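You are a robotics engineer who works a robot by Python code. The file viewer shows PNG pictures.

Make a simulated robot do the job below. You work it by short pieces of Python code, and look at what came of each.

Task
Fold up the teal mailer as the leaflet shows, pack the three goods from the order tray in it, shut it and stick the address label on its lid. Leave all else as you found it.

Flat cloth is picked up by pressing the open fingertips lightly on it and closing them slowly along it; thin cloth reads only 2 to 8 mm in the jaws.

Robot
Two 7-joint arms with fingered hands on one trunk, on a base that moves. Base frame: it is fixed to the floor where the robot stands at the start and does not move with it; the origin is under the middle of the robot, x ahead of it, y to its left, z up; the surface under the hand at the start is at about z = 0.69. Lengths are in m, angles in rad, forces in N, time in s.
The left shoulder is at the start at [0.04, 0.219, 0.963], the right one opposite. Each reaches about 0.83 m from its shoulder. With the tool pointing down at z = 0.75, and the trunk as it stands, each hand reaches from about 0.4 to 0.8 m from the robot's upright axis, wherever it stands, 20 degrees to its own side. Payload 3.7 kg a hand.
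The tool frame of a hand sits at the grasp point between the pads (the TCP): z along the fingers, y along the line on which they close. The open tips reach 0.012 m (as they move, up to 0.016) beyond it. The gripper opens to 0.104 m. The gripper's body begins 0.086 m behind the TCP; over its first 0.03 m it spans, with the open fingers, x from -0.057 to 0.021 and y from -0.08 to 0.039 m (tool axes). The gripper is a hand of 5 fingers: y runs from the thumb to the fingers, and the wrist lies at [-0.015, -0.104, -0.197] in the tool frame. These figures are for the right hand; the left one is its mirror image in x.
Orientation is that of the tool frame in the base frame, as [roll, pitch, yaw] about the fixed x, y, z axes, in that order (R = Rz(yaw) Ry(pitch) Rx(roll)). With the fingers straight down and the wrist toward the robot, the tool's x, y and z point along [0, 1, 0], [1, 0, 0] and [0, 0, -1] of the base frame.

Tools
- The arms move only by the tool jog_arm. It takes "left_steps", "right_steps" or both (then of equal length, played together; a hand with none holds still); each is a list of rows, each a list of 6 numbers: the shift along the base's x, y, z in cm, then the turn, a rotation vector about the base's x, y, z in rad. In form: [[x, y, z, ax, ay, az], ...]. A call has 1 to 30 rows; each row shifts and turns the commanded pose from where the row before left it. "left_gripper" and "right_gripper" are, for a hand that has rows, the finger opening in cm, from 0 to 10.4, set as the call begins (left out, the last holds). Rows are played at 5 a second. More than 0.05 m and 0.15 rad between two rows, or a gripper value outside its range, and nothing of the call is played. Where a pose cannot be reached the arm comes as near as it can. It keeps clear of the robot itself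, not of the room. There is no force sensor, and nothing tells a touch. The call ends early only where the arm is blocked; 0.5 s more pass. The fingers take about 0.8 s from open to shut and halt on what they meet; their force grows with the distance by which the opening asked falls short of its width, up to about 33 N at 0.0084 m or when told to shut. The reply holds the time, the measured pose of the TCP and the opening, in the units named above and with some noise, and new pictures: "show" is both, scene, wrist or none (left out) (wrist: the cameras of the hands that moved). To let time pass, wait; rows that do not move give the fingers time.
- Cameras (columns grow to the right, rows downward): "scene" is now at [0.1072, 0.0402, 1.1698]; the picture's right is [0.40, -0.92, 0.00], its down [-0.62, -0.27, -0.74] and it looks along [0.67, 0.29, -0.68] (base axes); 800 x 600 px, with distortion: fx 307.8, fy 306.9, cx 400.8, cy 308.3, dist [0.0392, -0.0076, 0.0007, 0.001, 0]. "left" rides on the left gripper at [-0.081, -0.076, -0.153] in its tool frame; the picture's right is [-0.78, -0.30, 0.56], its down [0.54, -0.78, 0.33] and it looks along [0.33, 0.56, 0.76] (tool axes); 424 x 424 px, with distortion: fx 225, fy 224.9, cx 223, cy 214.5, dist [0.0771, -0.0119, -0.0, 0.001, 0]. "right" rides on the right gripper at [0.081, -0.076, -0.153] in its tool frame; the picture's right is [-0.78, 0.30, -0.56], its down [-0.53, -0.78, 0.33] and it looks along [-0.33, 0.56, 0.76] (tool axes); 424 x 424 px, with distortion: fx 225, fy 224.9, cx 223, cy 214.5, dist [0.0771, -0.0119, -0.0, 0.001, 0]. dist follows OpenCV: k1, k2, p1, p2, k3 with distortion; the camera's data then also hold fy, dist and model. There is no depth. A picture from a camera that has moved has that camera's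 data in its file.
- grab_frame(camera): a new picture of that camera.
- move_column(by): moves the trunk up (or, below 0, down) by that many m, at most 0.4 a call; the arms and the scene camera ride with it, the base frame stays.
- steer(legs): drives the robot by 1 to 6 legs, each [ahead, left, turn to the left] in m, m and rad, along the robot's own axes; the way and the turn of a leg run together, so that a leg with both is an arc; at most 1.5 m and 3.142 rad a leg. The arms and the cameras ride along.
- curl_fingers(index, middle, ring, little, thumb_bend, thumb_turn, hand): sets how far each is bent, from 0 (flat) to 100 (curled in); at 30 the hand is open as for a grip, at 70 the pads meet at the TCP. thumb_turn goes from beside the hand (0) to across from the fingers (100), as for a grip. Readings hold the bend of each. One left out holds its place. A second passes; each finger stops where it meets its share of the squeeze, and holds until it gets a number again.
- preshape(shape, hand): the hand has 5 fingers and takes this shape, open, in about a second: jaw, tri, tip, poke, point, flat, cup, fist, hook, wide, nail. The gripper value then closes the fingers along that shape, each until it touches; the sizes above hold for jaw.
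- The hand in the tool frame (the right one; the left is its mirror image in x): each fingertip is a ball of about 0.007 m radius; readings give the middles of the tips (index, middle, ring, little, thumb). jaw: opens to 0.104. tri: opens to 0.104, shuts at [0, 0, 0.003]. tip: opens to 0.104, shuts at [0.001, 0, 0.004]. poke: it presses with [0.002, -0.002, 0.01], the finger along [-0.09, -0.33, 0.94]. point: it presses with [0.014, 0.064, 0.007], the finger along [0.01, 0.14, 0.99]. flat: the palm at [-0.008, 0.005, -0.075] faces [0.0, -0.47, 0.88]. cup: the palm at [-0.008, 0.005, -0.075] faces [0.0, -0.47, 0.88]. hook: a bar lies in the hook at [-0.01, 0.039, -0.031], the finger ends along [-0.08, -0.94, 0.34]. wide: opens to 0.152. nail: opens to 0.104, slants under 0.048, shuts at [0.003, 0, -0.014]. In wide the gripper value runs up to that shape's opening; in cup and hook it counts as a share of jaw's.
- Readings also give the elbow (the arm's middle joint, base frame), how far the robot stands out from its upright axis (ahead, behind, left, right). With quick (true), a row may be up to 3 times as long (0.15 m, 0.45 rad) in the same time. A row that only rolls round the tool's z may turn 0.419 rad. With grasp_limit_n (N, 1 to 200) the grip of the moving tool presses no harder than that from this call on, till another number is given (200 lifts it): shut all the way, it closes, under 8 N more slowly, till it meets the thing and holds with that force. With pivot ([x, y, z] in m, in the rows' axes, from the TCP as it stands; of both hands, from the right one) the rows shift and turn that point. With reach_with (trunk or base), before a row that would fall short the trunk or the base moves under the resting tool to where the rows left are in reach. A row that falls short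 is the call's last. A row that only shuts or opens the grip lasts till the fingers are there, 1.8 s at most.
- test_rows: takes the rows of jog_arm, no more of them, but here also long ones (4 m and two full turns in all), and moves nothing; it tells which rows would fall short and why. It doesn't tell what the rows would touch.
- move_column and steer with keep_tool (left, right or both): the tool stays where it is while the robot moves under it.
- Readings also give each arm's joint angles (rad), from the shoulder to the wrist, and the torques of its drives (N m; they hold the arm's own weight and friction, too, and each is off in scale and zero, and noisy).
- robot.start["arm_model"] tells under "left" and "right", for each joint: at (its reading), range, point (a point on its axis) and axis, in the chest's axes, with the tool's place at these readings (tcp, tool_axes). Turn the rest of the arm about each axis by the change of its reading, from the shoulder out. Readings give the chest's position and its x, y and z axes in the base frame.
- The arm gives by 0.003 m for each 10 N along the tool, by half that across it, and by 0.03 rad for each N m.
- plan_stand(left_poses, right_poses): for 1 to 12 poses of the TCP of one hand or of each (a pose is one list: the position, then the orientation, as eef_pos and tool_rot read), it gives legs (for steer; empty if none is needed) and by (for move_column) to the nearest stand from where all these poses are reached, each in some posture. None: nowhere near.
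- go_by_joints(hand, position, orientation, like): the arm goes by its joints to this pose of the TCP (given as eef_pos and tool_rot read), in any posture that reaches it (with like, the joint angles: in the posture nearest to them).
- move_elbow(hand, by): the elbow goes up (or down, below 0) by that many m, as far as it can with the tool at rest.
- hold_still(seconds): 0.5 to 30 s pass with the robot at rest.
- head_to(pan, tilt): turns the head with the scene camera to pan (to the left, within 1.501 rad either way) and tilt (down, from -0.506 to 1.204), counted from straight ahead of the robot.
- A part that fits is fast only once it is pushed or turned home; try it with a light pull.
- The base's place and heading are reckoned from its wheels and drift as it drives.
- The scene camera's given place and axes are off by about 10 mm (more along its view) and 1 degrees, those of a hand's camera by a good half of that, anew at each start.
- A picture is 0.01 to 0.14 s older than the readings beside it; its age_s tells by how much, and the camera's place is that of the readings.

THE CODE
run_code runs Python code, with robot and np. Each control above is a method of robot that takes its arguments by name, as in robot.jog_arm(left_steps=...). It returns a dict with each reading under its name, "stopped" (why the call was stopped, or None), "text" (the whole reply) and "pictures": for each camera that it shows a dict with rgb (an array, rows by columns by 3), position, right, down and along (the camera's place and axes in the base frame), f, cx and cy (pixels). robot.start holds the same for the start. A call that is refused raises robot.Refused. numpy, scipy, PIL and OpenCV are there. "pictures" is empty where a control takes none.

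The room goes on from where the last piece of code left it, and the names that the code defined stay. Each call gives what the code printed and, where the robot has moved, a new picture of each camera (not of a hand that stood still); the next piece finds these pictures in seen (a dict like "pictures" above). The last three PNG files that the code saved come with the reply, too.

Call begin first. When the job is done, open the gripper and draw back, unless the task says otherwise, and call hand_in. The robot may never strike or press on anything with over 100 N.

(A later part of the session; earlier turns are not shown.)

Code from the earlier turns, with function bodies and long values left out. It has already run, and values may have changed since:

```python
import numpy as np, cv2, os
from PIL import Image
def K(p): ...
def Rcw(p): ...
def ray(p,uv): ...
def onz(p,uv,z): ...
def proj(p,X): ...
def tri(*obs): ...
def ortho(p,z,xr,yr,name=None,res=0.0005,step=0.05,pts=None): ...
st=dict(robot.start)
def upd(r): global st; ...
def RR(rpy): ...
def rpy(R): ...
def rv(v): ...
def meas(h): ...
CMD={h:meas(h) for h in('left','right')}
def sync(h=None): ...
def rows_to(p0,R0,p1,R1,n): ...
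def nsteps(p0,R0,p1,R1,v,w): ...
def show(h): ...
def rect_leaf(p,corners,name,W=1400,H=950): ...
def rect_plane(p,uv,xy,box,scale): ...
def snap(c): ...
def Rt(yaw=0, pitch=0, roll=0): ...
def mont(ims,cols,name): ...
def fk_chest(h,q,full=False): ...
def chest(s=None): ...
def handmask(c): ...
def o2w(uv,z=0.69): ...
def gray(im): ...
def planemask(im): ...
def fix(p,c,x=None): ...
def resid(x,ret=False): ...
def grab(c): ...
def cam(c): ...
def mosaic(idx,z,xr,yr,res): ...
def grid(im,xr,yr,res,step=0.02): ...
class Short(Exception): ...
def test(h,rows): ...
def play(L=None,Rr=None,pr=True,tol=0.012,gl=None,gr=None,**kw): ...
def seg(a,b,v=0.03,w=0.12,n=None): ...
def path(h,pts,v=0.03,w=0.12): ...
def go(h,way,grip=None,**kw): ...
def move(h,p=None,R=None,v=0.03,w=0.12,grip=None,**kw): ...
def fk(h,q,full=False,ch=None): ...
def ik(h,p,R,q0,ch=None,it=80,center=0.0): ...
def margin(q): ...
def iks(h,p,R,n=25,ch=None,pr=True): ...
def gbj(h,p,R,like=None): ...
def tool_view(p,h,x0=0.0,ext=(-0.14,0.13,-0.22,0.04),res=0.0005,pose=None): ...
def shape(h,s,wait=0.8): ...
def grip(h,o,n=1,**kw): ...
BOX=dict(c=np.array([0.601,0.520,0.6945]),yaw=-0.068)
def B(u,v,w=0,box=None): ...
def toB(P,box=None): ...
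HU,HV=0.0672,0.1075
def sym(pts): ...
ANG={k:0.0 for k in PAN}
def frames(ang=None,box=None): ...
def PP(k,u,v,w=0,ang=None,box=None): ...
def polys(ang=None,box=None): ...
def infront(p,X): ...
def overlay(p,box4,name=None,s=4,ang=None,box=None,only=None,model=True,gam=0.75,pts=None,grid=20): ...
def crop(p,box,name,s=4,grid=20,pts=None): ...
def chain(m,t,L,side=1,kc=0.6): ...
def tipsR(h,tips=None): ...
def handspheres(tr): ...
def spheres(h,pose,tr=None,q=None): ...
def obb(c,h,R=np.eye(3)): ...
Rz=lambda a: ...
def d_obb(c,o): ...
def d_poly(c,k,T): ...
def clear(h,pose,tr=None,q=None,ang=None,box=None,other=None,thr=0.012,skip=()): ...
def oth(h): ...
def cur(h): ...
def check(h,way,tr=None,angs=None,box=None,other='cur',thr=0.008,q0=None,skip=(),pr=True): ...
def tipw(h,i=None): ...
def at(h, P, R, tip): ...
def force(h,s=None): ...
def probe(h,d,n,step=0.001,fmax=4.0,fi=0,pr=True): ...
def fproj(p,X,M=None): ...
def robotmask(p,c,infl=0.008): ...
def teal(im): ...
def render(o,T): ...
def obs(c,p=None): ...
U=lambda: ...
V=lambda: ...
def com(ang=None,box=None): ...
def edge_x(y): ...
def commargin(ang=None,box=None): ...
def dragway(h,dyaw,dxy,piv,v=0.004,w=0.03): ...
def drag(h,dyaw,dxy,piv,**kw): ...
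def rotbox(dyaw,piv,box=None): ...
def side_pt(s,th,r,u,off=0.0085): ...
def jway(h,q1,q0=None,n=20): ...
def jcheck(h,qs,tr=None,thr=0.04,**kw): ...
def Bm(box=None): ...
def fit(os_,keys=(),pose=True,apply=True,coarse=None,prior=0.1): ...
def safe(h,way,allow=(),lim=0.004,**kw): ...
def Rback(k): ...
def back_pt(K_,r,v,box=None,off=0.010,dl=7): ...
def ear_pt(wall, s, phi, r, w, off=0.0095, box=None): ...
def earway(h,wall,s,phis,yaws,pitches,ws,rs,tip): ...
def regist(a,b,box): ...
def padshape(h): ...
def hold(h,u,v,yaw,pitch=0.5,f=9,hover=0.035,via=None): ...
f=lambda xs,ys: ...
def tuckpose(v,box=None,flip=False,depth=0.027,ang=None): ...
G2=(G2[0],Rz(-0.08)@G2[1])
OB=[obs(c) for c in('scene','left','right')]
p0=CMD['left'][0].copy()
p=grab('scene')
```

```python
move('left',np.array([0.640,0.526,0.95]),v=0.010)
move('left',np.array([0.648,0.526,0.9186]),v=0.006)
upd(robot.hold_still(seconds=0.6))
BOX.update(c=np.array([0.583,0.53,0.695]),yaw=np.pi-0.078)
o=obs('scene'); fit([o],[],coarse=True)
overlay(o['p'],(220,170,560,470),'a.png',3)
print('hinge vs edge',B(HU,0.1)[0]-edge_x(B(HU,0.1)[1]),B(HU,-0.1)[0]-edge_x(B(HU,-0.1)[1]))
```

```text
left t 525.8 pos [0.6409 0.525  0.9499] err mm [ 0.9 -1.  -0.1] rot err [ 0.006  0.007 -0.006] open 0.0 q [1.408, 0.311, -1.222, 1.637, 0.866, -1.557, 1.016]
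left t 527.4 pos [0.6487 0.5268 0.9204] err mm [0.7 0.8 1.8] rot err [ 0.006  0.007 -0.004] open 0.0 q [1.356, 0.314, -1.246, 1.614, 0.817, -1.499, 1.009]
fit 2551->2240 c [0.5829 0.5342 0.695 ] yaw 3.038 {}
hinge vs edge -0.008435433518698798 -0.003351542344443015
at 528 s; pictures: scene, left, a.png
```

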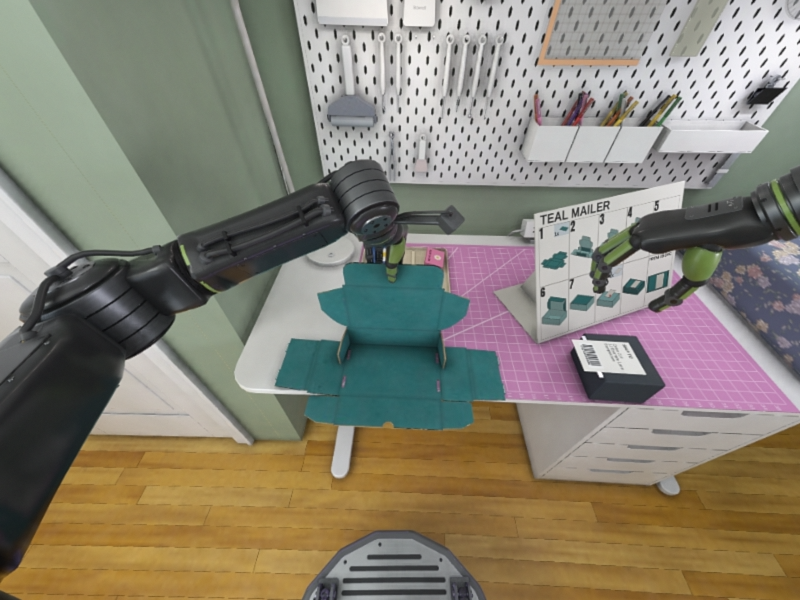

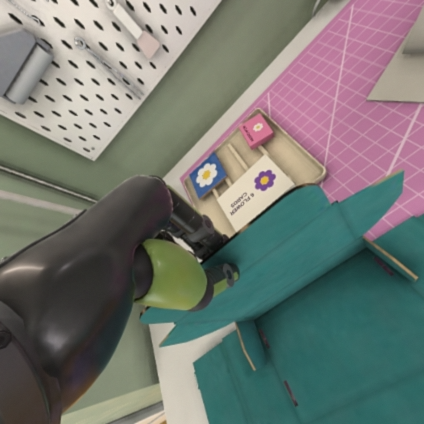

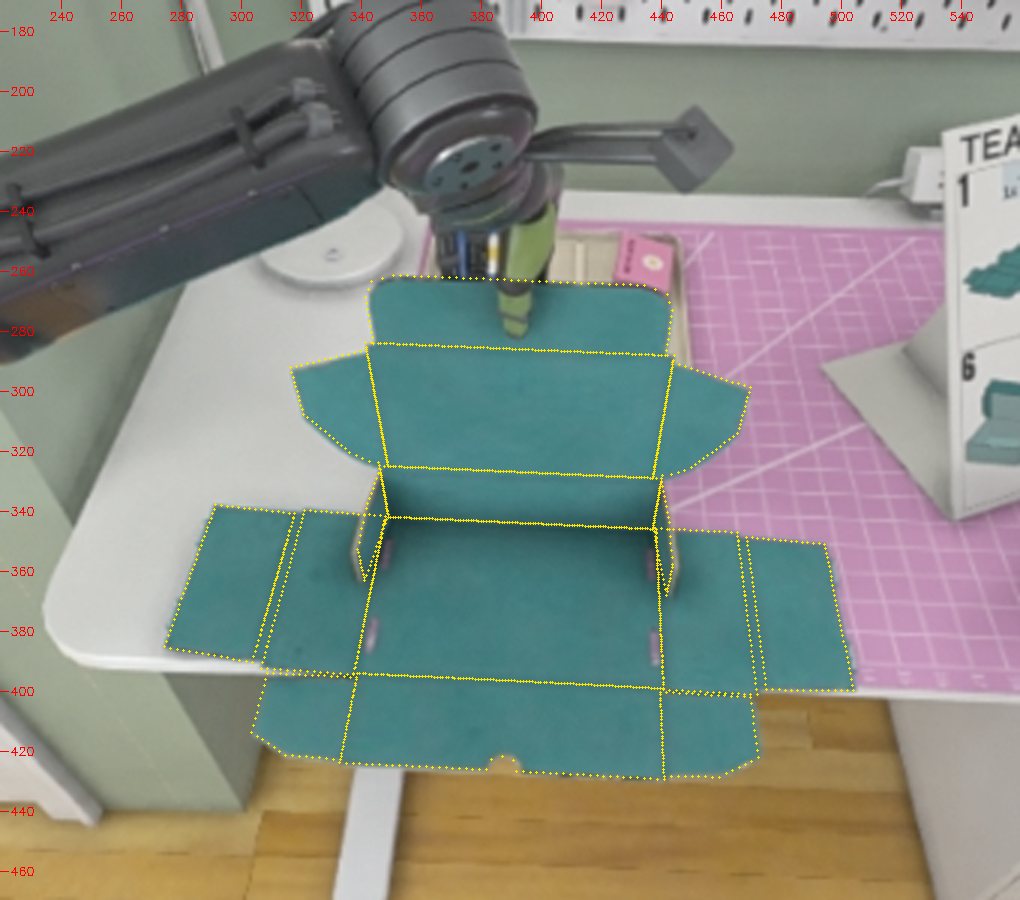

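```python
grip('left',4.0,3)
move('left',CMD['left'][0]+[0,0,0.06],v=0.015)
move('left',np.array([0.52,0.70,1.0]),Rt(-0.6),v=0.03)
upd(robot.hold_still(seconds=0.6))
os_=[obs(c) for c in('scene','left','right')]; fit(os_,['K','lid','IR','IL'],coarse=False)
ims=[overlay(os_[0]['p'],(220,200,560,470),None,2.5),overlay(os_[1]['p'],(0,0,424,424),None,2),overlay(os_[2]['p'],(0,0,424,424),None,2)]
for i,im in enumerate(ims): Image.fromarray(im).save('abc'[i]+'.png')
```

```text
left t 531.0 pos [0.6486 0.5248 0.9789] err mm [ 0.6 -1.2  0.3] rot err [ 0.006  0.007 -0.006] open 0.0385 q [1.452, 0.284, -1.176, 1.585, 0.897, -1.592, 0.969]
left t 533.2 pos [0.5197 0.7007 1.0004] err mm [-0.3  0.7  0.4] rot err [ 0.001 -0.002  0.003] open 0.0385 q [1.318, 1.0, -0.909, 2.218, 1.353, -1.478, 0.595]
fit 5923->5146 c [0.5843 0.5328 0.695 ] yaw 3.040 {'K': 92.8, 'lid': -0.6, 'IR': 9.6, 'IL': -0.7}
at 534 s; pictures: scene, left, a.png, b.png, c.png
```

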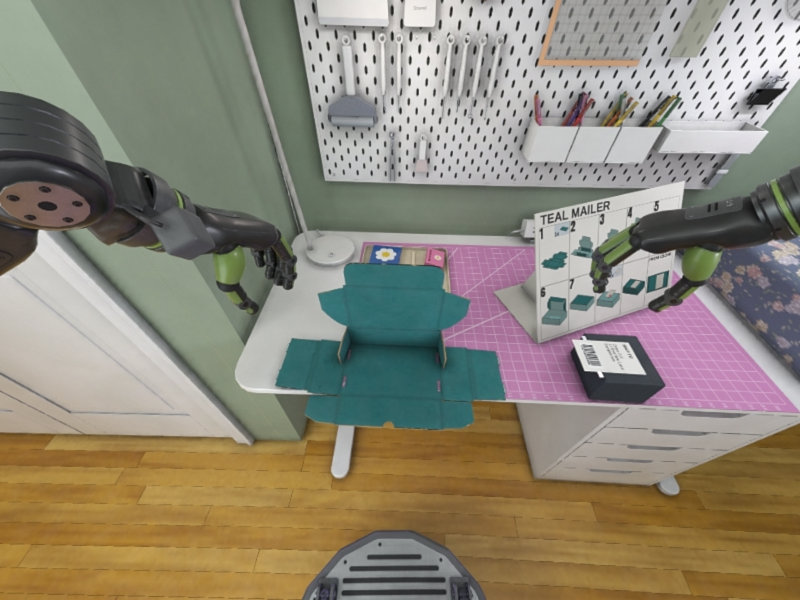

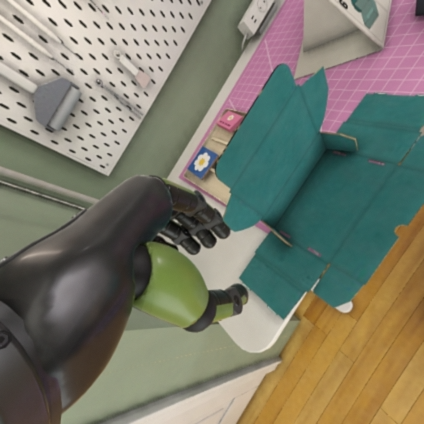

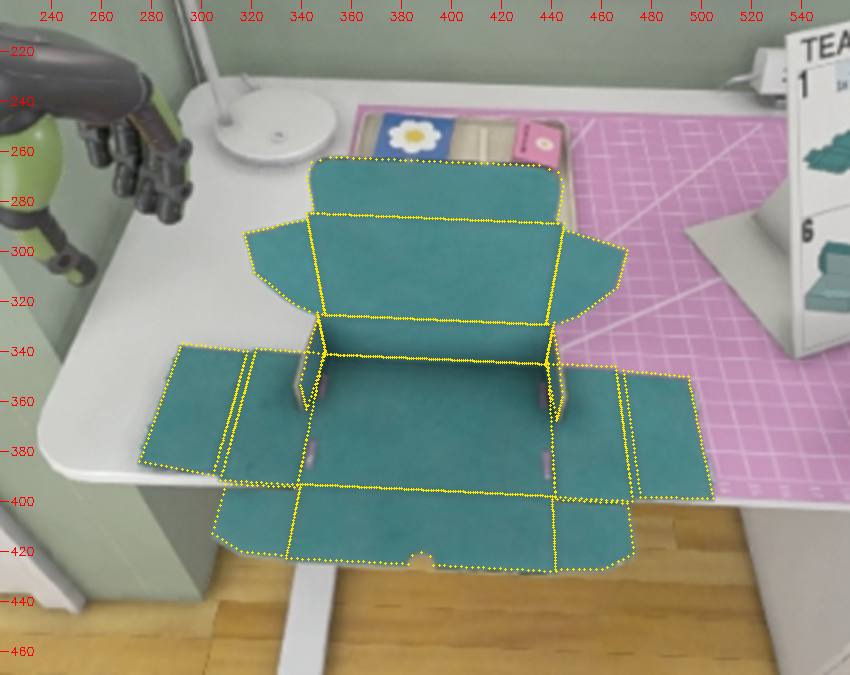

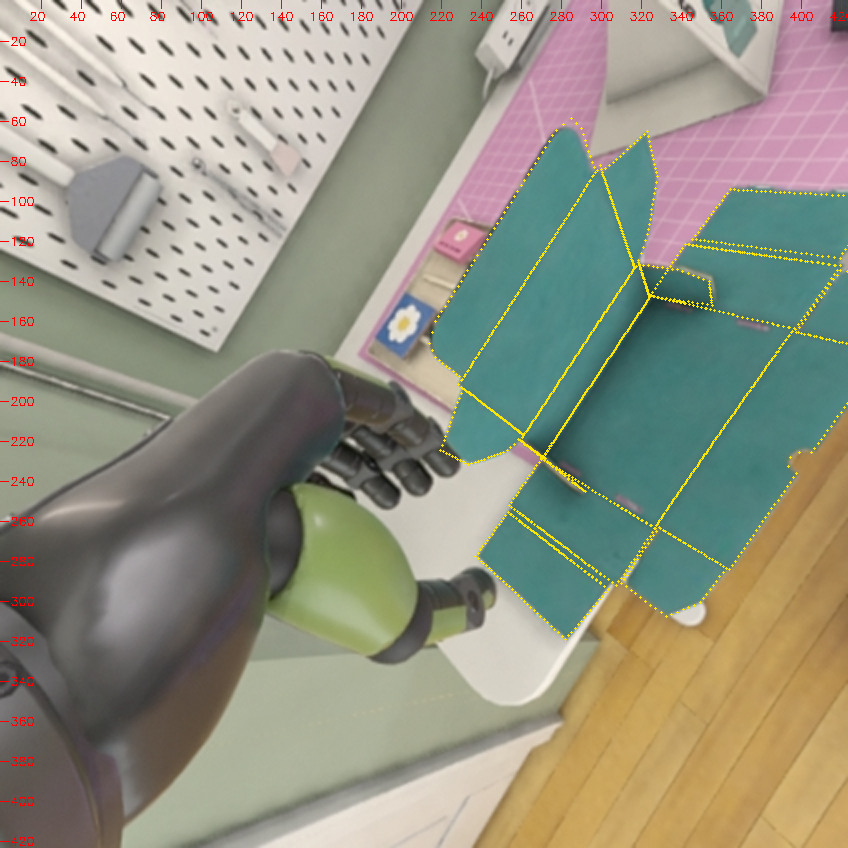

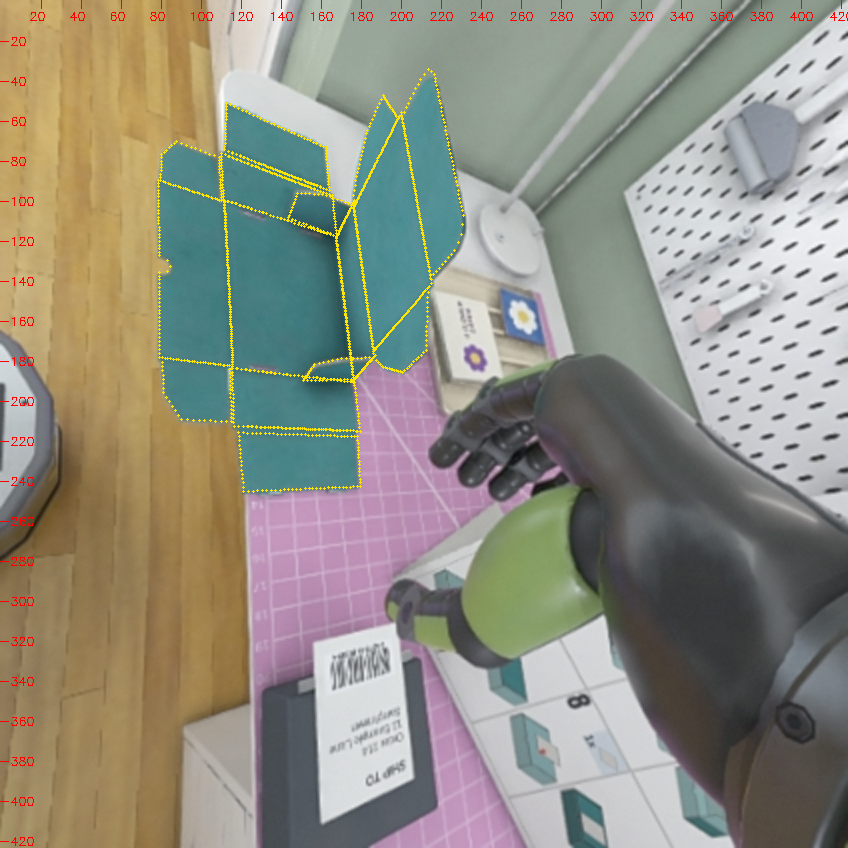

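```python
padshape('left'); shape('right','point')
PADT=tipsR('left'); PNT=tipsR('right'); print(PADT,PNT,st['left_bend'])
def front_pt(th,r,v,off=0.010,box=None): return PP('F',HU+r,v,-off,{'F':th},box)
rows=[]
for u in(-0.02,-0.005):
  for yaw in(-1.4,-1.1,-0.8,-0.5):
    for pt in(0.3,0.45):
        R=Rt(yaw,pt); ps=at('left',B(u,0.01,0.0075),R,PADT[1])
        q,e=ik('left',ps[0],R,st['left_joint angles'],center=0.1)
        res={}
        for th in(70,90,110,128):
            for k,d in clear('left',ps,PADT,q,{'F':th},thr=0.03,skip=('base','desk')).items(): res[k]=min(res.get(k,9),d)
        print(u,yaw,pt,'m%.2f e%.3f'%(margin(q),e),{k:round(d*1000) for k,d in sorted(res.items(),key=lambda x:x[1])[:4]})
```

```text
[[ 0.0059  0.0577  0.0031]
 [-0.0106  0.0594  0.0038]
 [-0.0272  0.0592 -0.0001]
 [-0.0456  0.0503 -0.0157]
 [ 0.0398  0.0563 -0.0474]] [[ 0.0138  0.0632 -0.0003]
 [-0.0095 -0.0065 -0.0559]
 [-0.0253 -0.0102 -0.0625]
 [-0.037  -0.0103 -0.0674]
 [ 0.018   0.0307 -0.0267]] [30.0, 30.0, 30.0, 39.0, 35.0, 24.0]
-0.02 -1.4 0.3 m0.95 e0.000 {'thb~F': -7, 'thbT~F': -5, 'litT~K': 8, 'lit~K': 10}
-0.02 -1.4 0.45 m0.88 e0.000 {'thb~F': -14, 'thbT~F': -7, 'thb~eFR': 1, 'palm~eKR': 3}
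-0.02 -1.1 0.3 m0.89 e0.000 {'thb~F': -11, 'thbT~F': -2, 'palm~F': 11, 'idx~F': 12}
-0.02 -1.1 0.45 m0.78 e0.000 {'thb~F': -14, 'palm~F': -6, 'flange~eFR': -6, 'palm~eFR': -3}
-0.02 -0.8 0.3 m0.73 e0.000 {'thb~F': -9, 'thbT~F': -4, 'palm~F': 7, 'idx~F': 10}
-0.02 -0.8 0.45 m0.77 e0.000 {'thb~F': -14, 'palm~F': -7, 'thbT~F': -5, 'palm~eFR': -4}
-0.02 -0.5 0.3 m0.66 e0.000 {'thb~F': -9, 'thbT~F': -6, 'palm~F': 7, 'idx~F': 8}
-0.02 -0.5 0.45 m0.70 e0.000 {'thb~F': -14, 'thbT~F': -8, 'palm~F': -7, 'idx~F': -1}
-0.005 -1.4 0.3 m0.99 e0.000 {'thb~F': -10, 'thbT~F': -8, 'idx~F': 3, 'thb~eFR': 12}
-0.005 -1.4 0.45 m0.92 e0.000 {'thb~F': -10, 'thbT~F': -9, 'thb~eFR': -5, 'palm~F': -3}
-0.005 -1.1 0.3 m0.83 e0.000 {'thbT~F': -9, 'thb~F': -7, 'idx~F': 1, 'palm~F': 6}
-0.005 -1.1 0.45 m0.88 e0.000 {'thb~F': -16, 'palm~F': -7, 'thbT~F': -6, 'idx~F': -6}
-0.005 -0.8 0.3 m0.68 e0.000 {'thb~F': -13, 'thbT~F': -8, 'idx~F': -2, 'palm~F': 5}
-0.005 -0.8 0.45 m0.72 e0.000 {'thb~F': -16, 'thbT~F': -9, 'palm~F': -8, 'idx~F': -5}
-0.005 -0.5 0.3 m0.62 e0.000 {'thb~F': -12, 'thbT~F': -6, 'idx~F': -3, 'lit~F': 4}
-0.005 -0.5 0.45 m0.66 e0.000 {'thb~F': -12, 'idx~F': -9, 'thbT~F': -8, 'palm~F': -8}
at 539 s; pictures: scene, right, left
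```

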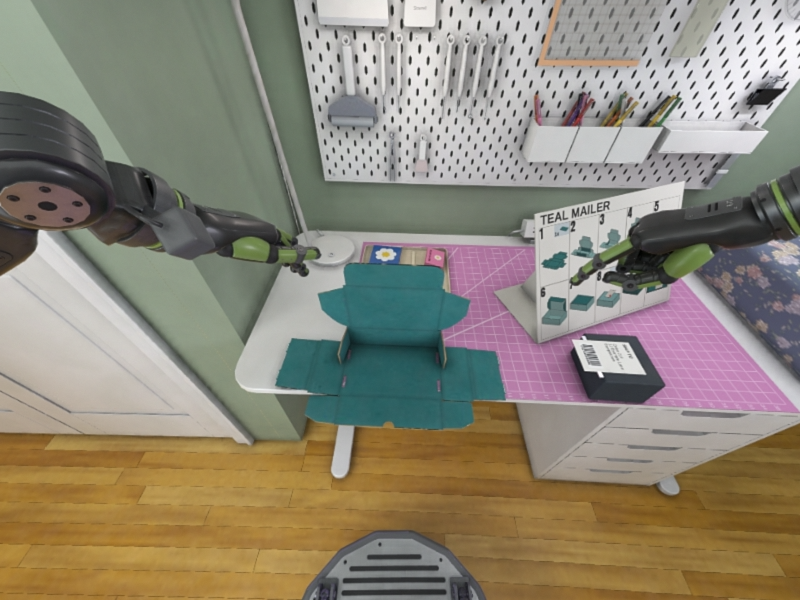

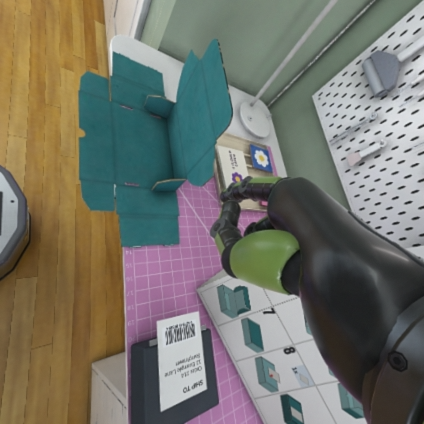

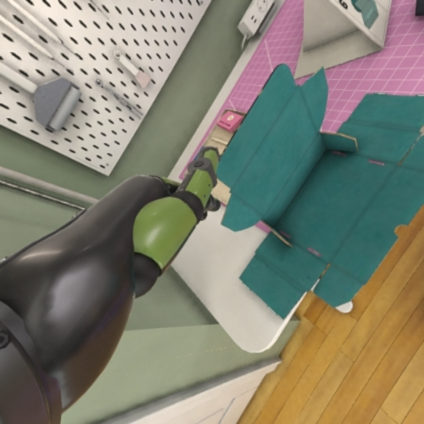

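```python
shape('left','jaw'); grip('left',10.4,3); JAW=tipsR('left'); print(JAW,st['left_bend'])
yb=BOX['yaw']-np.pi
for u in(0.0,0.008):
  for yaw in(-1.57,-1.4):
    for roll in(0,0.1):
        R=Rt(yaw+yb,0,roll); ps=(B(u,0.0,0.0105),R)
        q,e=ik('left',ps[0],R,st['left_joint angles'],center=0.1)
        res={}
        for th in(70,90,110,128):
            for k,d in clear('left',ps,JAW,q,{'F':th},thr=0.03,skip=('base','desk')).items(): res[k]=min(res.get(k,9),d)
        print(u,yaw,roll,'m%.2f e%.3f'%(margin(q),e),np.round(q,2),{k:round(d*1000) for k,d in sorted(res.items(),key=lambda x:x[1])[:5]})
HL=(B(0.002,0,0.0105),Rt(-1.57+yb)); qL,_=ik('left',*HL,st['left_joint angles'],center=0.1); oL=spheres('left',HL,JAW,qL)
ths=list(range(-12,129,5))
for yw in(0.42,0.6,0.8):
  for p0,p1 in((1.45,1.1),(1.55,1.3)):
    way=[at('right',front_pt(t,0.048,0.025),Rt(yw,p0+(p1-p0)*np.clip((t-50)/78,0,1)),PNT[0]) for t in ths]
    print(yw,p0,p1); res,q=check('right',way,PNT,[{'F':max(t,0)} for t in ths],other=oL,thr=0.02,q0=[0.05,0.5,-0.6,1.5,0.45,0.8,0.1]); print(np.round(q,2))
```

```text
[[ 0.0059  0.0577  0.0031]
 [-0.0106  0.0594  0.0038]
 [-0.0272  0.0592 -0.0001]
 [-0.0425  0.0562 -0.0185]
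 [-0.     -0.0594  0.0006]] [30.0, 30.0, 30.0, 31.0, 36.0, 97.0]
0.0 -1.57 0 m0.74 e0.000 [ 0.95  0.34 -1.19  1.22  1.51 -1.09 -0.98] {'wrist~tuck': -11, 'wrist~lid': -9, 'wrist~dR': -7, 'palm~lid': 5, 'flange~lid': 7}
0.0 -1.57 0.1 m0.79 e0.000 [ 0.93  0.39 -1.21  1.33  1.43 -1.   -0.95] {'wrist~tuck': 8, 'wrist~lid': 10, 'idx~F': 10, 'thb~F': 11, 'wrist~dR': 12}
0.0 -1.4 0 m0.79 e0.000 [ 0.93  0.39 -1.21  1.32  1.41 -0.99 -0.75] {'palm~lid': 2, 'litT~K': 6, 'lit~K': 6, 'wrist~tuck': 7, 'lit~lid': 8}
0.0 -1.4 0.1 m0.83 e0.000 [ 0.92  0.43 -1.24  1.42  1.3  -0.92 -0.69] {'thb~F': 6, 'litT~K': 8, 'lit~K': 9, 'palm~lid': 11, 'lit~lid': 12}
0.008 -1.57 0 m0.76 e0.000 [ 0.94  0.36 -1.2   1.27  1.5  -1.08 -0.96] {'wrist~tuck': -3, 'wrist~lid': -2, 'wrist~dR': 1, 'idx~F': 6, 'thb~F': 9}
0.008 -1.57 0.1 m0.81 e0.000 [ 0.93  0.41 -1.22  1.37  1.42 -0.99 -0.92] {'idx~F': 2, 'thb~F': 5, 'wrist~tuck': 16, 'wrist~lid': 18, 'mid~F': 18}
0.008 -1.4 0 m0.81 e0.000 [ 0.92  0.41 -1.21  1.36  1.39 -0.99 -0.72] {'thb~F': 3, 'palm~lid': 10, 'thbT~F': 13, 'litT~K': 14, 'lit~K': 14}
0.008 -1.4 0.1 m0.84 e0.000 [ 0.91  0.44 -1.25  1.46  1.28 -0.91 -0.66] {'thb~F': -1, 'idx~F': 11, 'thbT~F': 12, 'litT~K': 16, 'lit~K': 17}
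0.42 1.45 1.1
right n 29 margin 0.42 ikerr 0.0000 {'idx~F': (-1, 3), 'idxT~F': (0, 3), 'ring~F': (6, 28), 'ring~base': (9, 28), 'mid~F': (9, 28), 'lit~F': (10, 28), 'lit~eFL': (11, 28), 'lit~SL': (11, 28), 'mid~base': (11, 28), 'lit~base': (12, 28), 'thb~base': (12, 28), 'thb~F': (12, 28), 'litT~SL': (13, 28), 'thbT~base': (14, 28), 'thbT~F': (14, 28), 'ring~eFL': (14, 28), 'litT~base': (14, 28), 'litT~F': (15, 28), 'ring~SL': (15, 28), 'ringT~F': (15, 28), 'ringT~base': (15, 28), 'litT~eFL': (15, 28), 'ring~desk': (16, 28), 'idxT~OTHER': (16, 28), 'midT~F': (17, 28), 'midT~base': (17, 28), 'ringT~SL': (17, 28), 'mid~desk': (18, 28), 'ringT~eFL': (18, 28), 'thb~desk': (19, 28), 'lit~desk': (19, 28), 'thbT~desk': (20, 28)}
[-0.11  0.35 -0.69  1.51  0.57  0.58 -0.35]
0.42 1.55 1.3
right n 29 margin 0.02 ikerr 0.0151 {'ring~F': (-4, 28), 'ring~base': (-3, 28), 'lit~F': (-1, 28), 'lit~base': (-1, 28), 'mid~F': (0, 28), 'mid~base': (0, 28), 'idx~F': (1, 3), 'lit~eFL': (1, 28), 'idxT~F': (1, 3), 'lit~SL': (1, 28), 'ring~desk': (4, 28), 'thb~F': (4, 28), 'thb~base': (4, 28), 'thbT~F': (5, 28), 'thbT~base': (5, 28), 'lit~desk': (6, 28), 'mid~desk': (7, 28), 'litT~SL': (8, 28), 'litT~F': (8, 28), 'litT~base': (8, 28), 'thb~desk': (9, 28), 'thbT~desk': (10, 28), 'ringT~F': (11, 28), 'ringT~base': (11, 28), 'midT~F': (11, 28), 'midT~base': (11, 28), 'litT~eFL': (11, 28), 'ring~eFL': (12, 28), 'litT~desk': (12, 28), 'ringT~desk': (13, 28), 'ring~SL': (13, 28), 'midT~desk': (14, 28), 'ringT~SL': (16, 28), 'idxT~OTHER': (16, 28), 'ringT~eFL': (17, 28)}
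[-0.    0.27 -0.76  1.22  0.45  0.93 -0.21]
0.6 1.45 1.1
right n 29 margin 0.41 ikerr 0.0000 {'ring~F': (-3, 28), 'lit~SL': (-1, 28), 'lit~F': (-1, 28), 'lit~eFL': (-1, 28), 'idx~F': (-1, 3), 'litT~SL': (-1, 28), 'ring~base': (0, 28), 'idxT~F': (0, 3), 'litT~eFL': (0, 28), 'ring~eFL': (1, 28), 'ring~SL': (1, 28), 'ringT~F': (2, 28), 'ringT~base': (2, 28), 'ringT~SL': (2, 28), 'mid~F': (2, 28), 'lit~base': (2, 28), 'litT~base': (3, 28), 'ringT~eFL': (3, 28), 'mid~base': (4, 28), 'litT~F': (5, 28), 'midT~F': (6, 28), 'midT~base': (6, 28), 'ring~desk': (7, 28), 'lit~desk': (7, 28), 'litT~desk': (8, 28), 'thb~base': (8, 28), 'thb~F': (8, 28), 'ringT~desk': (9, 28), 'thbT~base': (10, 28), 'thbT~F': (10, 28), 'mid~desk': (11, 28), 'midT~desk': (13, 28), 'thb~desk': (15, 28), 'thbT~desk': (16, 28), 'mid~eFL': (16, 28), 'idxT~OTHER': (16, 28), 'midT~eFL': (17, 28), 'mid~SL': (17, 28), 'midT~SL': (17, 28), 'idx~OTHER': (18, 28)}
[-0.    0.46 -0.77  1.46  0.4   0.59 -0.05]
0.6 1.55 1.3
right n 29 margin 0.02 ikerr 0.0186 {'lit~F': (-10, 27), 'ring~F': (-10, 27), 'ring~base': (-8, 28), 'lit~base': (-8, 27), 'lit~eFL': (-7, 27), 'mid~F': (-7, 28), 'mid~base': (-7, 28), 'lit~SL': (-7, 27), 'lit~desk': (-6, 28), 'ring~desk': (-6, 28), 'litT~desk': (-3, 28), 'thb~F': (0, 28), 'thb~base': (0, 28), 'mid~desk': (0, 28), 'ringT~desk': (0, 28), 'litT~SL': (0, 27), 'idx~F': (1, 3), 'litT~base': (1, 27), 'thbT~F': (1, 28), 'thbT~base': (1, 28), 'idxT~F': (1, 3), 'litT~F': (1, 27), 'litT~eFL': (3, 28), 'midT~F': (4, 28), 'midT~base': (4, 28), 'ringT~F': (4, 28), 'ringT~base': (4, 28), 'midT~desk': (5, 28), 'ring~eFL': (5, 28), 'thb~desk': (6, 28), 'ringT~SL': (6, 28), 'ring~SL': (6, 28), 'thbT~desk': (7, 28), 'ringT~eFL': (8, 28), 'palm~SL': (10, 28), 'palm~eFL': (11, 28), 'idxT~OTHER': (16, 28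), 'palm~F': (17, 28), 'midT~SL': (18, 28), 'palm~base': (19, 28), 'palm~desk': (19, 28), 'midT~eFL': (19, 28), 'idx~OTHER': (19, 28), 'mid~eFL': (20, 28)}
[ 0.08  0.34 -0.81  1.17  0.33  0.94  0.02]
0.8 1.45 1.1
right n 29 margin 0.10 ikerr 0.0012 {'lit~F': (-10, 24), 'ring~F': (-10, 25), 'lit~eFL': (-9, 28), 'litT~eFL': (-8, 25), 'ringT~eFL': (-8, 28), 'ring~eFL': (-8, 27), 'ring~base': (-7, 26), 'ring~SL': (-7, 28), 'ringT~base': (-7, 26), 'ringT~F': (-7, 26), 'ringT~SL': (-7, 28), 'mid~F': (-6, 28), 'mid~base': (-5, 28), 'lit~SL': (-5, 24), 'midT~F': (-5, 28), 'midT~base': (-5, 28), 'litT~SL': (-5, 24), 'ring~desk': (-3, 28), 'ringT~desk': (-2, 28), 'idx~F': (-1, 3), 'idxT~F': (-1, 3), 'lit~base': (0, 23), 'lit~desk': (1, 26), 'litT~base': (1, 24), 'litT~desk': (1, 26), 'mid~desk': (2, 28), 'midT~desk': (2, 28), 'litT~F': (3, 24), 'midT~eFL': (3, 28), 'thb~F': (3, 28), 'thb~base': (3, 28), 'midT~SL': (4, 28), 'thbT~F': (4, 28), 'thbT~base': (4, 28), 'mid~eFL': (5, 28), 'palm~eFL': (6, 25), 'mid~SL': (7, 28), 'palm~SL': (8, 28), 'thb~desk': (10, 28), 'thbT~desk': (11, 28), 'palm~TL': (12, 28), 'palm~IL': (14, 28), 'thb~SL': (15, 28), 'idxT~OTHER': (16, 28), 'idx~OTHER': (16, 28), 'thb~eFL': (17, 28), 'palm~F': (17, 24), 'palm~desk': (17, 28), 'mid~OTHER': (19, 28)}
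[ 0.15  0.54 -0.89  1.37  0.23  0.68  0.26]
0.8 1.55 1.3
right n 29 margin 0.02 ikerr 0.0253 {'ring~desk': (-15, 28), 'ringT~desk': (-14, 28), 'lit~desk': (-14, 28), 'litT~desk': (-13, 28), 'ring~F': (-10, 24), 'lit~F': (-10, 23), 'lit~eFL': (-10, 27), 'mid~F': (-10, 26), 'palm~SL': (-10, 28), 'mid~desk': (-9, 28), 'palm~eFL': (-9, 28), 'mid~base': (-9, 26), 'ring~base': (-8, 28), 'lit~base': (-8, 26), 'lit~SL': (-8, 27), 'midT~desk': (-7, 28), 'thb~F': (-6, 28), 'thb~base': (-6, 28), 'thbT~F': (-4, 28), 'thbT~base': (-4, 28), 'ring~eFL': (-4, 28), 'palm~desk': (-1, 28), 'litT~SL': (0, 26), 'midT~F': (0, 27), 'midT~base': (0, 27), 'litT~base': (0, 25), 'idx~F': (0, 3), 'thb~desk': (1, 28), 'idxT~F': (1, 3), 'ringT~SL': (1, 27), 'ringT~base': (2, 26), 'ringT~F': (2, 26), 'litT~F': (2, 23), 'thbT~desk': (2, 28), 'litT~eFL': (2, 26), 'ringT~eFL': (4, 27), 'ring~SL': (4, 28), 'midT~SL': (6, 28), 'palm~TL': (7, 28), 'midT~eFL': (7, 28), 'palm~F': (11, 28), 'mid~eFL': (11, 28), 'palm~base': (12, 28), 'palm~IL': (12, 28), 'ring~OTHER': (15, 28), 'mid~OTHER': (15, 28), 'mid~SL': (16, 28), 'idxT~OTHER': (16, 28), 'thb~SL': (17, 28), 'idx~OTHER': (17, 28), 'thb~eFL': (19, 28)}
[ 0.2   0.39 -0.89  1.06  0.2   1.03  0.26]
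at 542 s; pictures: scene, left
```

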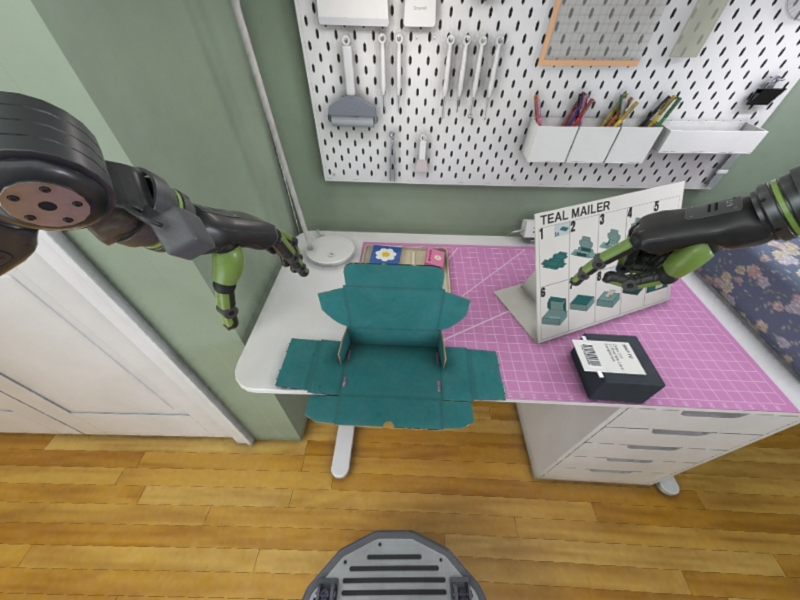

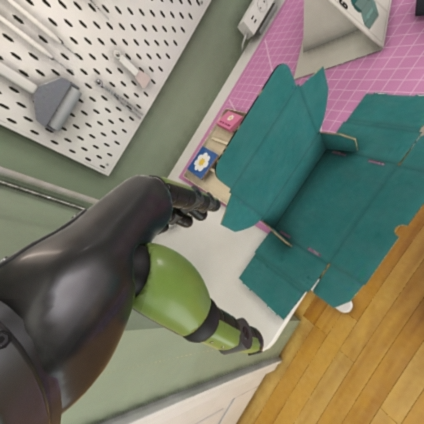

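```python
yb=BOX['yaw']-np.pi
RL=Rt(-1.57+yb,0,0.1); HL=(B(0.0,0,0.0105),RL)
w=path('left',[(B(0.06,-0.06,0.25),RL),(B(0.02,0,0.10),RL),(HL[0]+[0,0,0.02],RL)],v=0.025)
go('left',safe('left',w))
go('left',safe('left',seg(CMD['left'],(HL[0]+[0,0,0.005],RL),v=0.01),allow=('T~base','T~desk')))
df=probe('left',[0,0,-1],16,fmax=13,pr=True)
print(np.round(toB(tipw('left'))*1000,1),st['left_bend'])
```

```text
left n 19 margin 0.32 ikerr 0.0000 {'wrist~tuck': (8, 18)}
left t 548.6 pos [0.581  0.5329 0.7269] err mm [-3.3  0.1  1.4] rot err [ 0.001 -0.004 -0.001] open 0.0965 q [0.949, 0.407, -1.18, 1.408, 1.401, -1.054, -0.878]
left n 2 margin 0.79 ikerr 0.0000 {'idxT~base': (3, 1), 'midT~base': (4, 1), 'thbT~base': (6, 1), 'wrist~tuck': (8, 0), 'idxT~desk': (8, 1)}
left t 549.7 pos [0.5829 0.5316 0.7113] err mm [-1.4 -1.2  0.8] rot err [ 0.001 -0.004  0.001] open 0.0965 q [0.929, 0.393, -1.183, 1.372, 1.396, -1.033, -0.911]
0 cmd [ 0.   0.  14.5] err [0.3 0.3 1.8] tip [ 5.2 57.4 12.5] [-0.0059, 0.0577, 0.0031] dF [0. 0. 0.]
1 cmd [ 0.   0.  13.5] err [-0.8 -1.7  1.2] tip [ 6.1 59.5 10.9] [-0.0059, 0.0577, 0.0031] dF [0. 0. 0.]
2 cmd [ 0.   0.  12.5] err [-0.4  0.1  2.6] tip [ 5.9 57.7 11.3] [-0.0059, 0.0577, 0.0031] dF [0.1 0.6 0.5]
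3 cmd [ 0.   0.  11.5] err [-0.7 -0.3  1.7] tip [ 6.1 58.1  9.4] [-0.0059, 0.0577, 0.0031] dF [0.4 0.3 0.3]
4 cmd [ 0.   0.  10.5] err [-1.  -0.6  1. ] tip [ 6.4 58.4  7.7] [-0.0059, 0.0577, 0.0031] dF [-0.6  0.9 -0.2]
5 cmd [0.  0.  9.5] err [-1.1 -0.6  1.8] tip [ 6.5 58.4  7.6] [-0.0059, 0.0577, 0.0031] dF [-0.9  0.3 -1.8]
6 cmd [0.  0.  8.5] err [-0.1 -0.1  2.8] tip [ 7.3 57.6  7.9] [-0.0077, 0.0574, 0.003] dF [-0.5  0.8 -4. ]
7 cmd [0.  0.  7.5] err [-0.1 -0.1  3.7] tip [ 7.3 57.6  7.9] [-0.0077, 0.0574, 0.003] dF [-0.3 -0.1 -6.1]
8 cmd [0.  0.  6.5] err [-0.9  0.4  4.7] tip [ 6.2 57.7  7.5] [-0.0058, 0.0579, 0.0038] dF [ 0.4 -0.3 -7.2]
9 cmd [0.  0.  5.5] err [-1.   0.3  5.8] tip [ 6.5 57.8  7.7] [-0.0058, 0.0579, 0.0038] dF [ 1.  -1.1 -7.5]
10 cmd [0.  0.  4.5] err [-1.3  0.1  6.7] tip [ 6.7 58.   7.8] [-0.0058, 0.0579, 0.0038] dF [ 0.6 -1.  -8.7]
11 cmd [0.  0.  3.5] err [-0.1 -1.2  6.8] tip [ 5.4 59.2  7.1] [-0.0058, 0.0579, 0.0038] dF [  1.7  -1.  -12.1]
12 cmd [0.  0.  2.5] err [ 0.3 -0.8  7.8] tip [ 6.3 59.6  8.1] [-0.007, 0.0588, 0.0024] dF [  1.9  -3.1 -12.5]
13 cmd [0.  0.  1.5] err [0.3 0.3 8.7] tip [ 5.7 58.1  7.3] [-0.0062, 0.0584, 0.0032] dF [  3.4  -4.  -16.1]
[[  5.7  58.1   7.3]
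 [-11.1  59.2   8.5]
 [-27.2  58.9  14.2]
 [-40.4  55.6  34.1]
 [ -0.4 -58.1   8.4]] [30.0, 30.0, 30.0, 31.0, 38.0, 97.0]
at 560 s; pictures: scene, left
```

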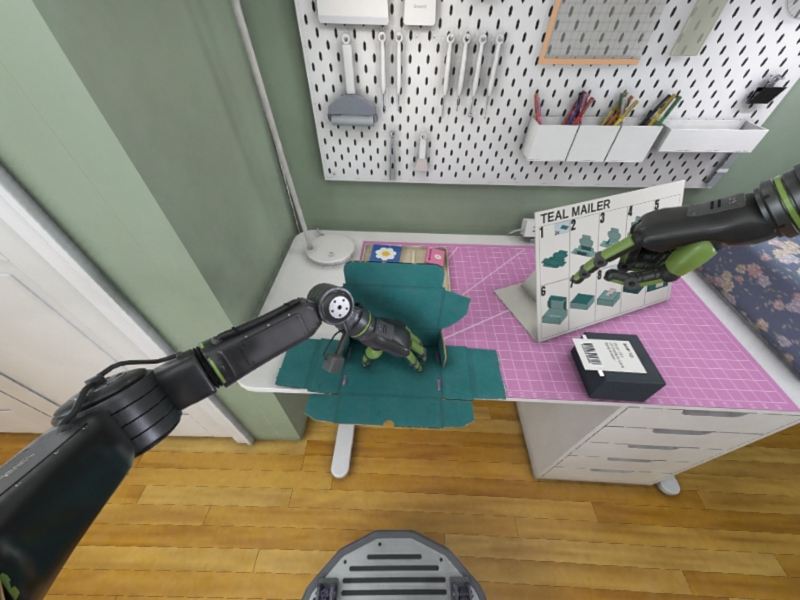

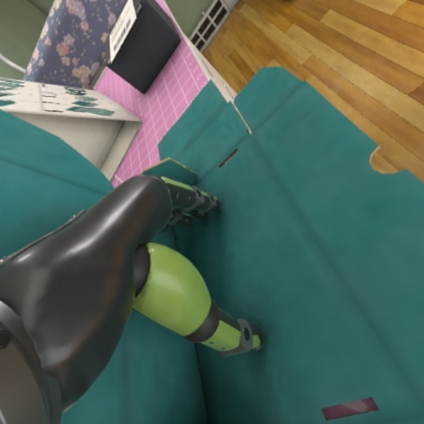

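```python
def Rfront(t): return Rt(0.38,1.45-0.42*np.clip((t-45)/80,0,1))
vF=0.028; rF=0.049
start=at('right',front_pt(0,rF,vF)+[0,0,-0.012],Rfront(0),PNT[0])
pre=(start[0]+[-0.07,-0.03,-0.01],start[1])
w=path('right',[(np.array([0.42,0.30,0.92]),Rt(0.5,0.5)),(np.array([0.39,0.38,0.76]),Rt(0.4,1.15)),pre,start],v=0.03)
res,q=check('right',w,thr=0.02); print(np.round(q,2))
go('right',safe('right',w,pr=False,allow=('idx*~F',)))
print(np.round(toB(tipw('right',0))*1000,1), force('right'))
p=grab('scene'); overlay(p,(280,280,560,520),'a.png',3.5,pts=tipw('right'))
```

```text
right n 23 margin 0.02 ikerr 0.7507 {'idx~F': (11, 22), 'idxT~F': (11, 22)}
[ 2.45  2.55 -2.55  2.19 -0.1   0.88 -0.7 ]
Traceback (most recent call last):
  File "code88", line 7, in <module>
    go('right',safe('right',w,pr=False,allow=('idx*~F',)))
    ~~^^^^^^^^^^^^^^^^^^^^^^^^^^^^^^^^^^^^^^^^^^^^^^^^^^^^
  File "code16", line 44, in go
    return play(L=way,gl=grip,**kw) if h=='left' else play(Rr=way,gr=grip,**kw)
                                                      ~~~~^^^^^^^^^^^^^^^^^^^^^
  File "code16", line 21, in play
    if 'every row is in reach' not in t: raise Short('not played: '+t['text'].split('\n')[0])
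                                         ^^^^^^^^^^^^^^^^^^^^^^^^^^^^^^^^^^^^^^^^^^^^^^^^^^^^
Short: not played: right hand would fall short: row 6, 7, 8, 9 (row 6: joint 4 at its end (1 is at the shoulder); short by 0.025 m and 0.105 rad; another posture of the arm reaches the last pose; with reach_with the robot looks for a place from which the rows are in reach)
at 562 s; pictures: scene
```

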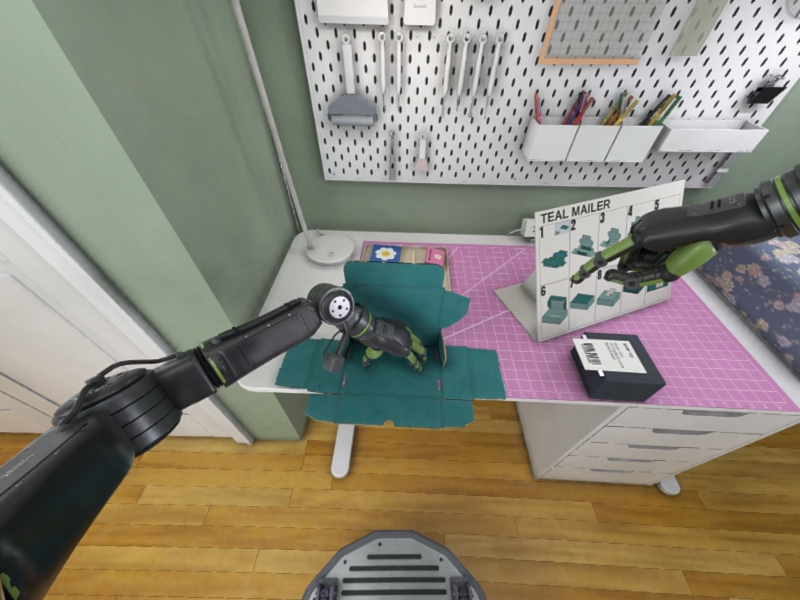

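```python
for via in ([(np.array([0.47,0.30,0.86]),Rt(0.5,0.15)),(np.array([0.43,0.34,0.76]),Rt(0.4,0.6)),(np.array([0.40,0.40,0.66]),Rt(0.38,1.1))],
            [(np.array([0.45,0.28,0.84]),Rt(0.5,0.1)),(np.array([0.40,0.33,0.72]),Rt(0.4,0.5)),(np.array([0.40,0.42,0.64]),Rt(0.38,1.1))]):
    w=path('right',via+[pre,start],v=0.03)
    res,q=check('right',w,thr=0.03); print(np.round(q,2))
    q=np.array(st['right_joint angles'])
    for x in w[::2]:
        q,e=ik('right',*x,q,it=20,center=0.1); print(np.round(q,2),round(e,3))
print(pre[0],start[0])
```

```text
right n 22 margin 0.08 ikerr 0.0000 {'idx~F': (11, 21), 'idxT~F': (11, 21), 'idxT~eFL': (24, 14)}
[ 0.26  0.12 -1.61  0.56 -2.01 -1.69  2.84]
[ 1.47  1.41 -1.23  1.99  1.85 -1.16 -0.32] 0.0
[ 1.36  1.47 -1.28  2.17  1.63 -0.93 -0.06] 0.0
[ 1.22  1.48 -1.35  2.32  1.23 -0.76  0.33] 0.0
[ 0.99  1.48 -1.44  2.42  0.5  -0.58  0.9 ] 0.0
[ 0.59  1.42 -1.46  2.39 -0.63 -0.61  1.71] 0.0
[ 0.31  1.25 -1.46  2.21 -1.28 -0.82  2.09] 0.0
[ 0.17  1.04 -1.46  1.95 -1.67 -1.01  2.3 ] 0.0
[ 0.13  0.81 -1.51  1.61 -1.92 -1.26  2.48] 0.0
[ 0.14  0.57 -1.56  1.24 -2.04 -1.49  2.59] 0.0
[ 0.14  0.23 -1.59  0.67 -2.08 -1.77  2.79] 0.0
[ 0.22  0.17 -1.61  0.61 -2.03 -1.71  2.81] 0.0
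right n 23 margin 0.09 ikerr 0.0000 {'idx~F': (11, 22), 'idxT~F': (11, 22), 'idxT~eFL': (15, 15), 'idx~eFL': (27, 15)}
[ 0.26  0.12 -1.61  0.56 -2.01 -1.69  2.84]
[ 1.47  1.42 -1.23  1.99  1.86 -1.17 -0.33] 0.0
[ 1.34  1.5  -1.29  2.18  1.64 -0.93 -0.1 ] 0.0
[ 1.19  1.53 -1.38  2.32  1.25 -0.74  0.27] 0.0
[ 0.99  1.54 -1.48  2.41  0.6  -0.56  0.78] 0.0
[ 0.7   1.48 -1.55  2.4  -0.38 -0.54  1.52] 0.0
[ 0.4   1.33 -1.55  2.27 -1.04 -0.73  1.96] 0.0
[ 0.23  1.15 -1.51  2.08 -1.42 -0.89  2.16] 0.0
[ 0.15  0.95 -1.5   1.83 -1.72 -1.06  2.33] 0.0
[ 0.13  0.73 -1.53  1.51 -1.92 -1.28  2.48] 0.0
[ 0.14  0.43 -1.58  1.04 -2.06 -1.58  2.65] 0.0
[ 0.18  0.2  -1.6   0.65 -2.06 -1.74  2.8 ] 0.0
[ 0.26  0.12 -1.61  0.56 -2.   -1.69  2.84] 0.0
[0.3942 0.4712 0.6002] [0.4642 0.5012 0.6102]
at 562 s; pictures: none, as the robot has not moved
```

```python
for ps in(pre,start):
    q,e=ik('right',*ps,[0.05,0.5,-0.6,1.2,0.45,1.0,0.1],center=0.1); print(np.round(q,2),e,margin(q))
mid=(np.array([0.40,0.36,0.70]),Rt(0.38,1.15))
qm,e=ik('right',*mid,[0.05,0.6,-0.6,1.6,0.45,0.6,0.1],center=0.1); print(np.round(qm,2),e,margin(qm))
m0=(np.array([0.42,0.27,0.86]),Rt(0.5,0.1))
w0=path('right',[m0]); res,q0=check('right',w0,thr=0.03); print(np.round(q0,2))
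jcheck('right',jway('right',qm,q0))
```

```text
[-0.1   0.12 -0.73  0.66  0.28  1.6  -0.13] 3.9305369621617584e-16 0.4075173438740991
[ 0.06  0.04 -0.77  0.56  0.33  1.53 -0.13] 5.2943935161404095e-15 0.4408118946853195
[-0.49  0.7  -0.56  1.72  0.6   0.89 -0.25] 2.8587440694367453e-16 0.665703620801956
right n 6 margin 0.05 ikerr 0.0000 {}
[ 1.16  1.66 -1.44  2.46  1.07 -0.67  0.44]
{}
[[0.43, 0.28, 0.85], [0.47, 0.34, 0.83], [0.49, 0.39, 0.8], [0.48, 0.41, 0.78], [0.45, 0.39, 0.74]]
at 562 s; pictures: none, as the robot has not moved
```

```python
jcheck('right',jway('right',qm),thr=0.08)
mid=(np.array([0.36,0.30,0.68]),Rt(0.38,1.15))
qm,e=ik('right',*mid,[0.05,0.6,-0.6,1.6,0.45,0.6,0.1],center=0.1); print(np.round(qm,2),e,margin(qm))
jcheck('right',jway('right',qm),thr=0.08)
m0=(np.array([0.44,0.26,0.85]),Rt(0.5,0.05))
w0=path('right',[m0]); res,q0=check('right',w0,thr=0.03); print(np.round(q0,2))
jcheck('right',jway('right',qm,q0),thr=0.08)
```

```text
{'idxT~dL': (-6, 10), 'idx~dL': (-3, 10), 'thb~eFL': (25, 17), 'thbT~eFL': (27, 17), 'thbT~dL': (29, 9), 'thb~IL': (33, 15), 'thb~TL': (33, 15), 'thb~SL': (34, 15), 'mid~IL': (34, 15), 'midT~IL': (35, 15)}
[[0.52, 0.23, 0.98], [0.59, 0.27, 0.9], [0.61, 0.31, 0.81], [0.58, 0.35, 0.75], [0.49, 0.36, 0.71]]
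[-0.54  0.82 -0.59  1.59  0.62  1.11 -0.17] 3.3362567962458065e-16 0.6123135045385643
{'thb~IL': (17, 15), 'thbT~IL': (18, 15), 'thb~desk': (19, 14), 'thbT~desk': (22, 15), 'ring~desk': (24, 15), 'mid~desk': (24, 15), 'ringT~desk': (25, 15), 'midT~desk': (25, 15), 'lit~desk': (28, 15), 'palm~label': (28, 12)}
[[0.52, 0.22, 0.98], [0.6, 0.25, 0.89], [0.62, 0.27, 0.8], [0.58, 0.28, 0.73], [0.47, 0.29, 0.68]]
right n 6 margin 0.15 ikerr 0.0000 {}
[ 1.16  1.58 -1.42  2.37  1.15 -0.73  0.38]
{'thb~eFL': (53, 15), 'thbT~eFL': (54, 15), 'idxT~eFL': (61, 16), 'ring~IL': (63, 14), 'ringT~IL': (64, 13), 'lit~IL': (65, 13), 'litT~IL': (66, 13), 'mid~IL': (66, 13), 'midT~IL': (67, 13), 'ring~desk': (67, 14)}
[[0.45, 0.27, 0.84], [0.49, 0.32, 0.81], [0.51, 0.35, 0.78], [0.49, 0.36, 0.74], [0.43, 0.33, 0.71]]
at 562 s; pictures: none, as the robot has not moved
```

```python
go('right',w0)
gbj('right',*mid,like=qm)
w=path('right',[pre,start],v=0.025)
go('right',safe('right',w,allow=('idx*~F',)))
print(np.round(toB(tipw('right',0))*1000,1), force('right'),force('left'))
p=grab('scene'); overlay(p,(280,280,560,520),'a.png',3.5,pts=tipw('right'))
```

```text
right t 567.1 pos [0.4404 0.2565 0.8519] err mm [ 0.4 -3.5  1.9] rot err [ 0.003 -0.     0.004] open 0.0 q [1.192, 1.592, -1.442, 2.36, 1.178, -0.719, 0.346]
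right t 571.2 pos [0.3597 0.2995 0.6799] err mm [-0.3 -0.5 -0.1] rot err [-0.002  0.001  0.004] open 0.0 q [-0.534, 0.831, -0.602, 1.59, 0.628, 1.119, -0.168]
right n 12 margin 0.39 ikerr 0.0000 {}
right t 575.4 pos [0.467  0.5027 0.6106] err mm [2.8 1.5 0.4] rot err [ 0.002  0.    -0.003] open 0.0 q [0.066, 0.037, -0.78, 0.555, 0.342, 1.527, -0.129]
[113.5  26.3 -21.6] [4.272  0.9961 6.8651] [ 1.5348  7.6261 12.3345]
at 576 s; pictures: scene, right, a.png
```

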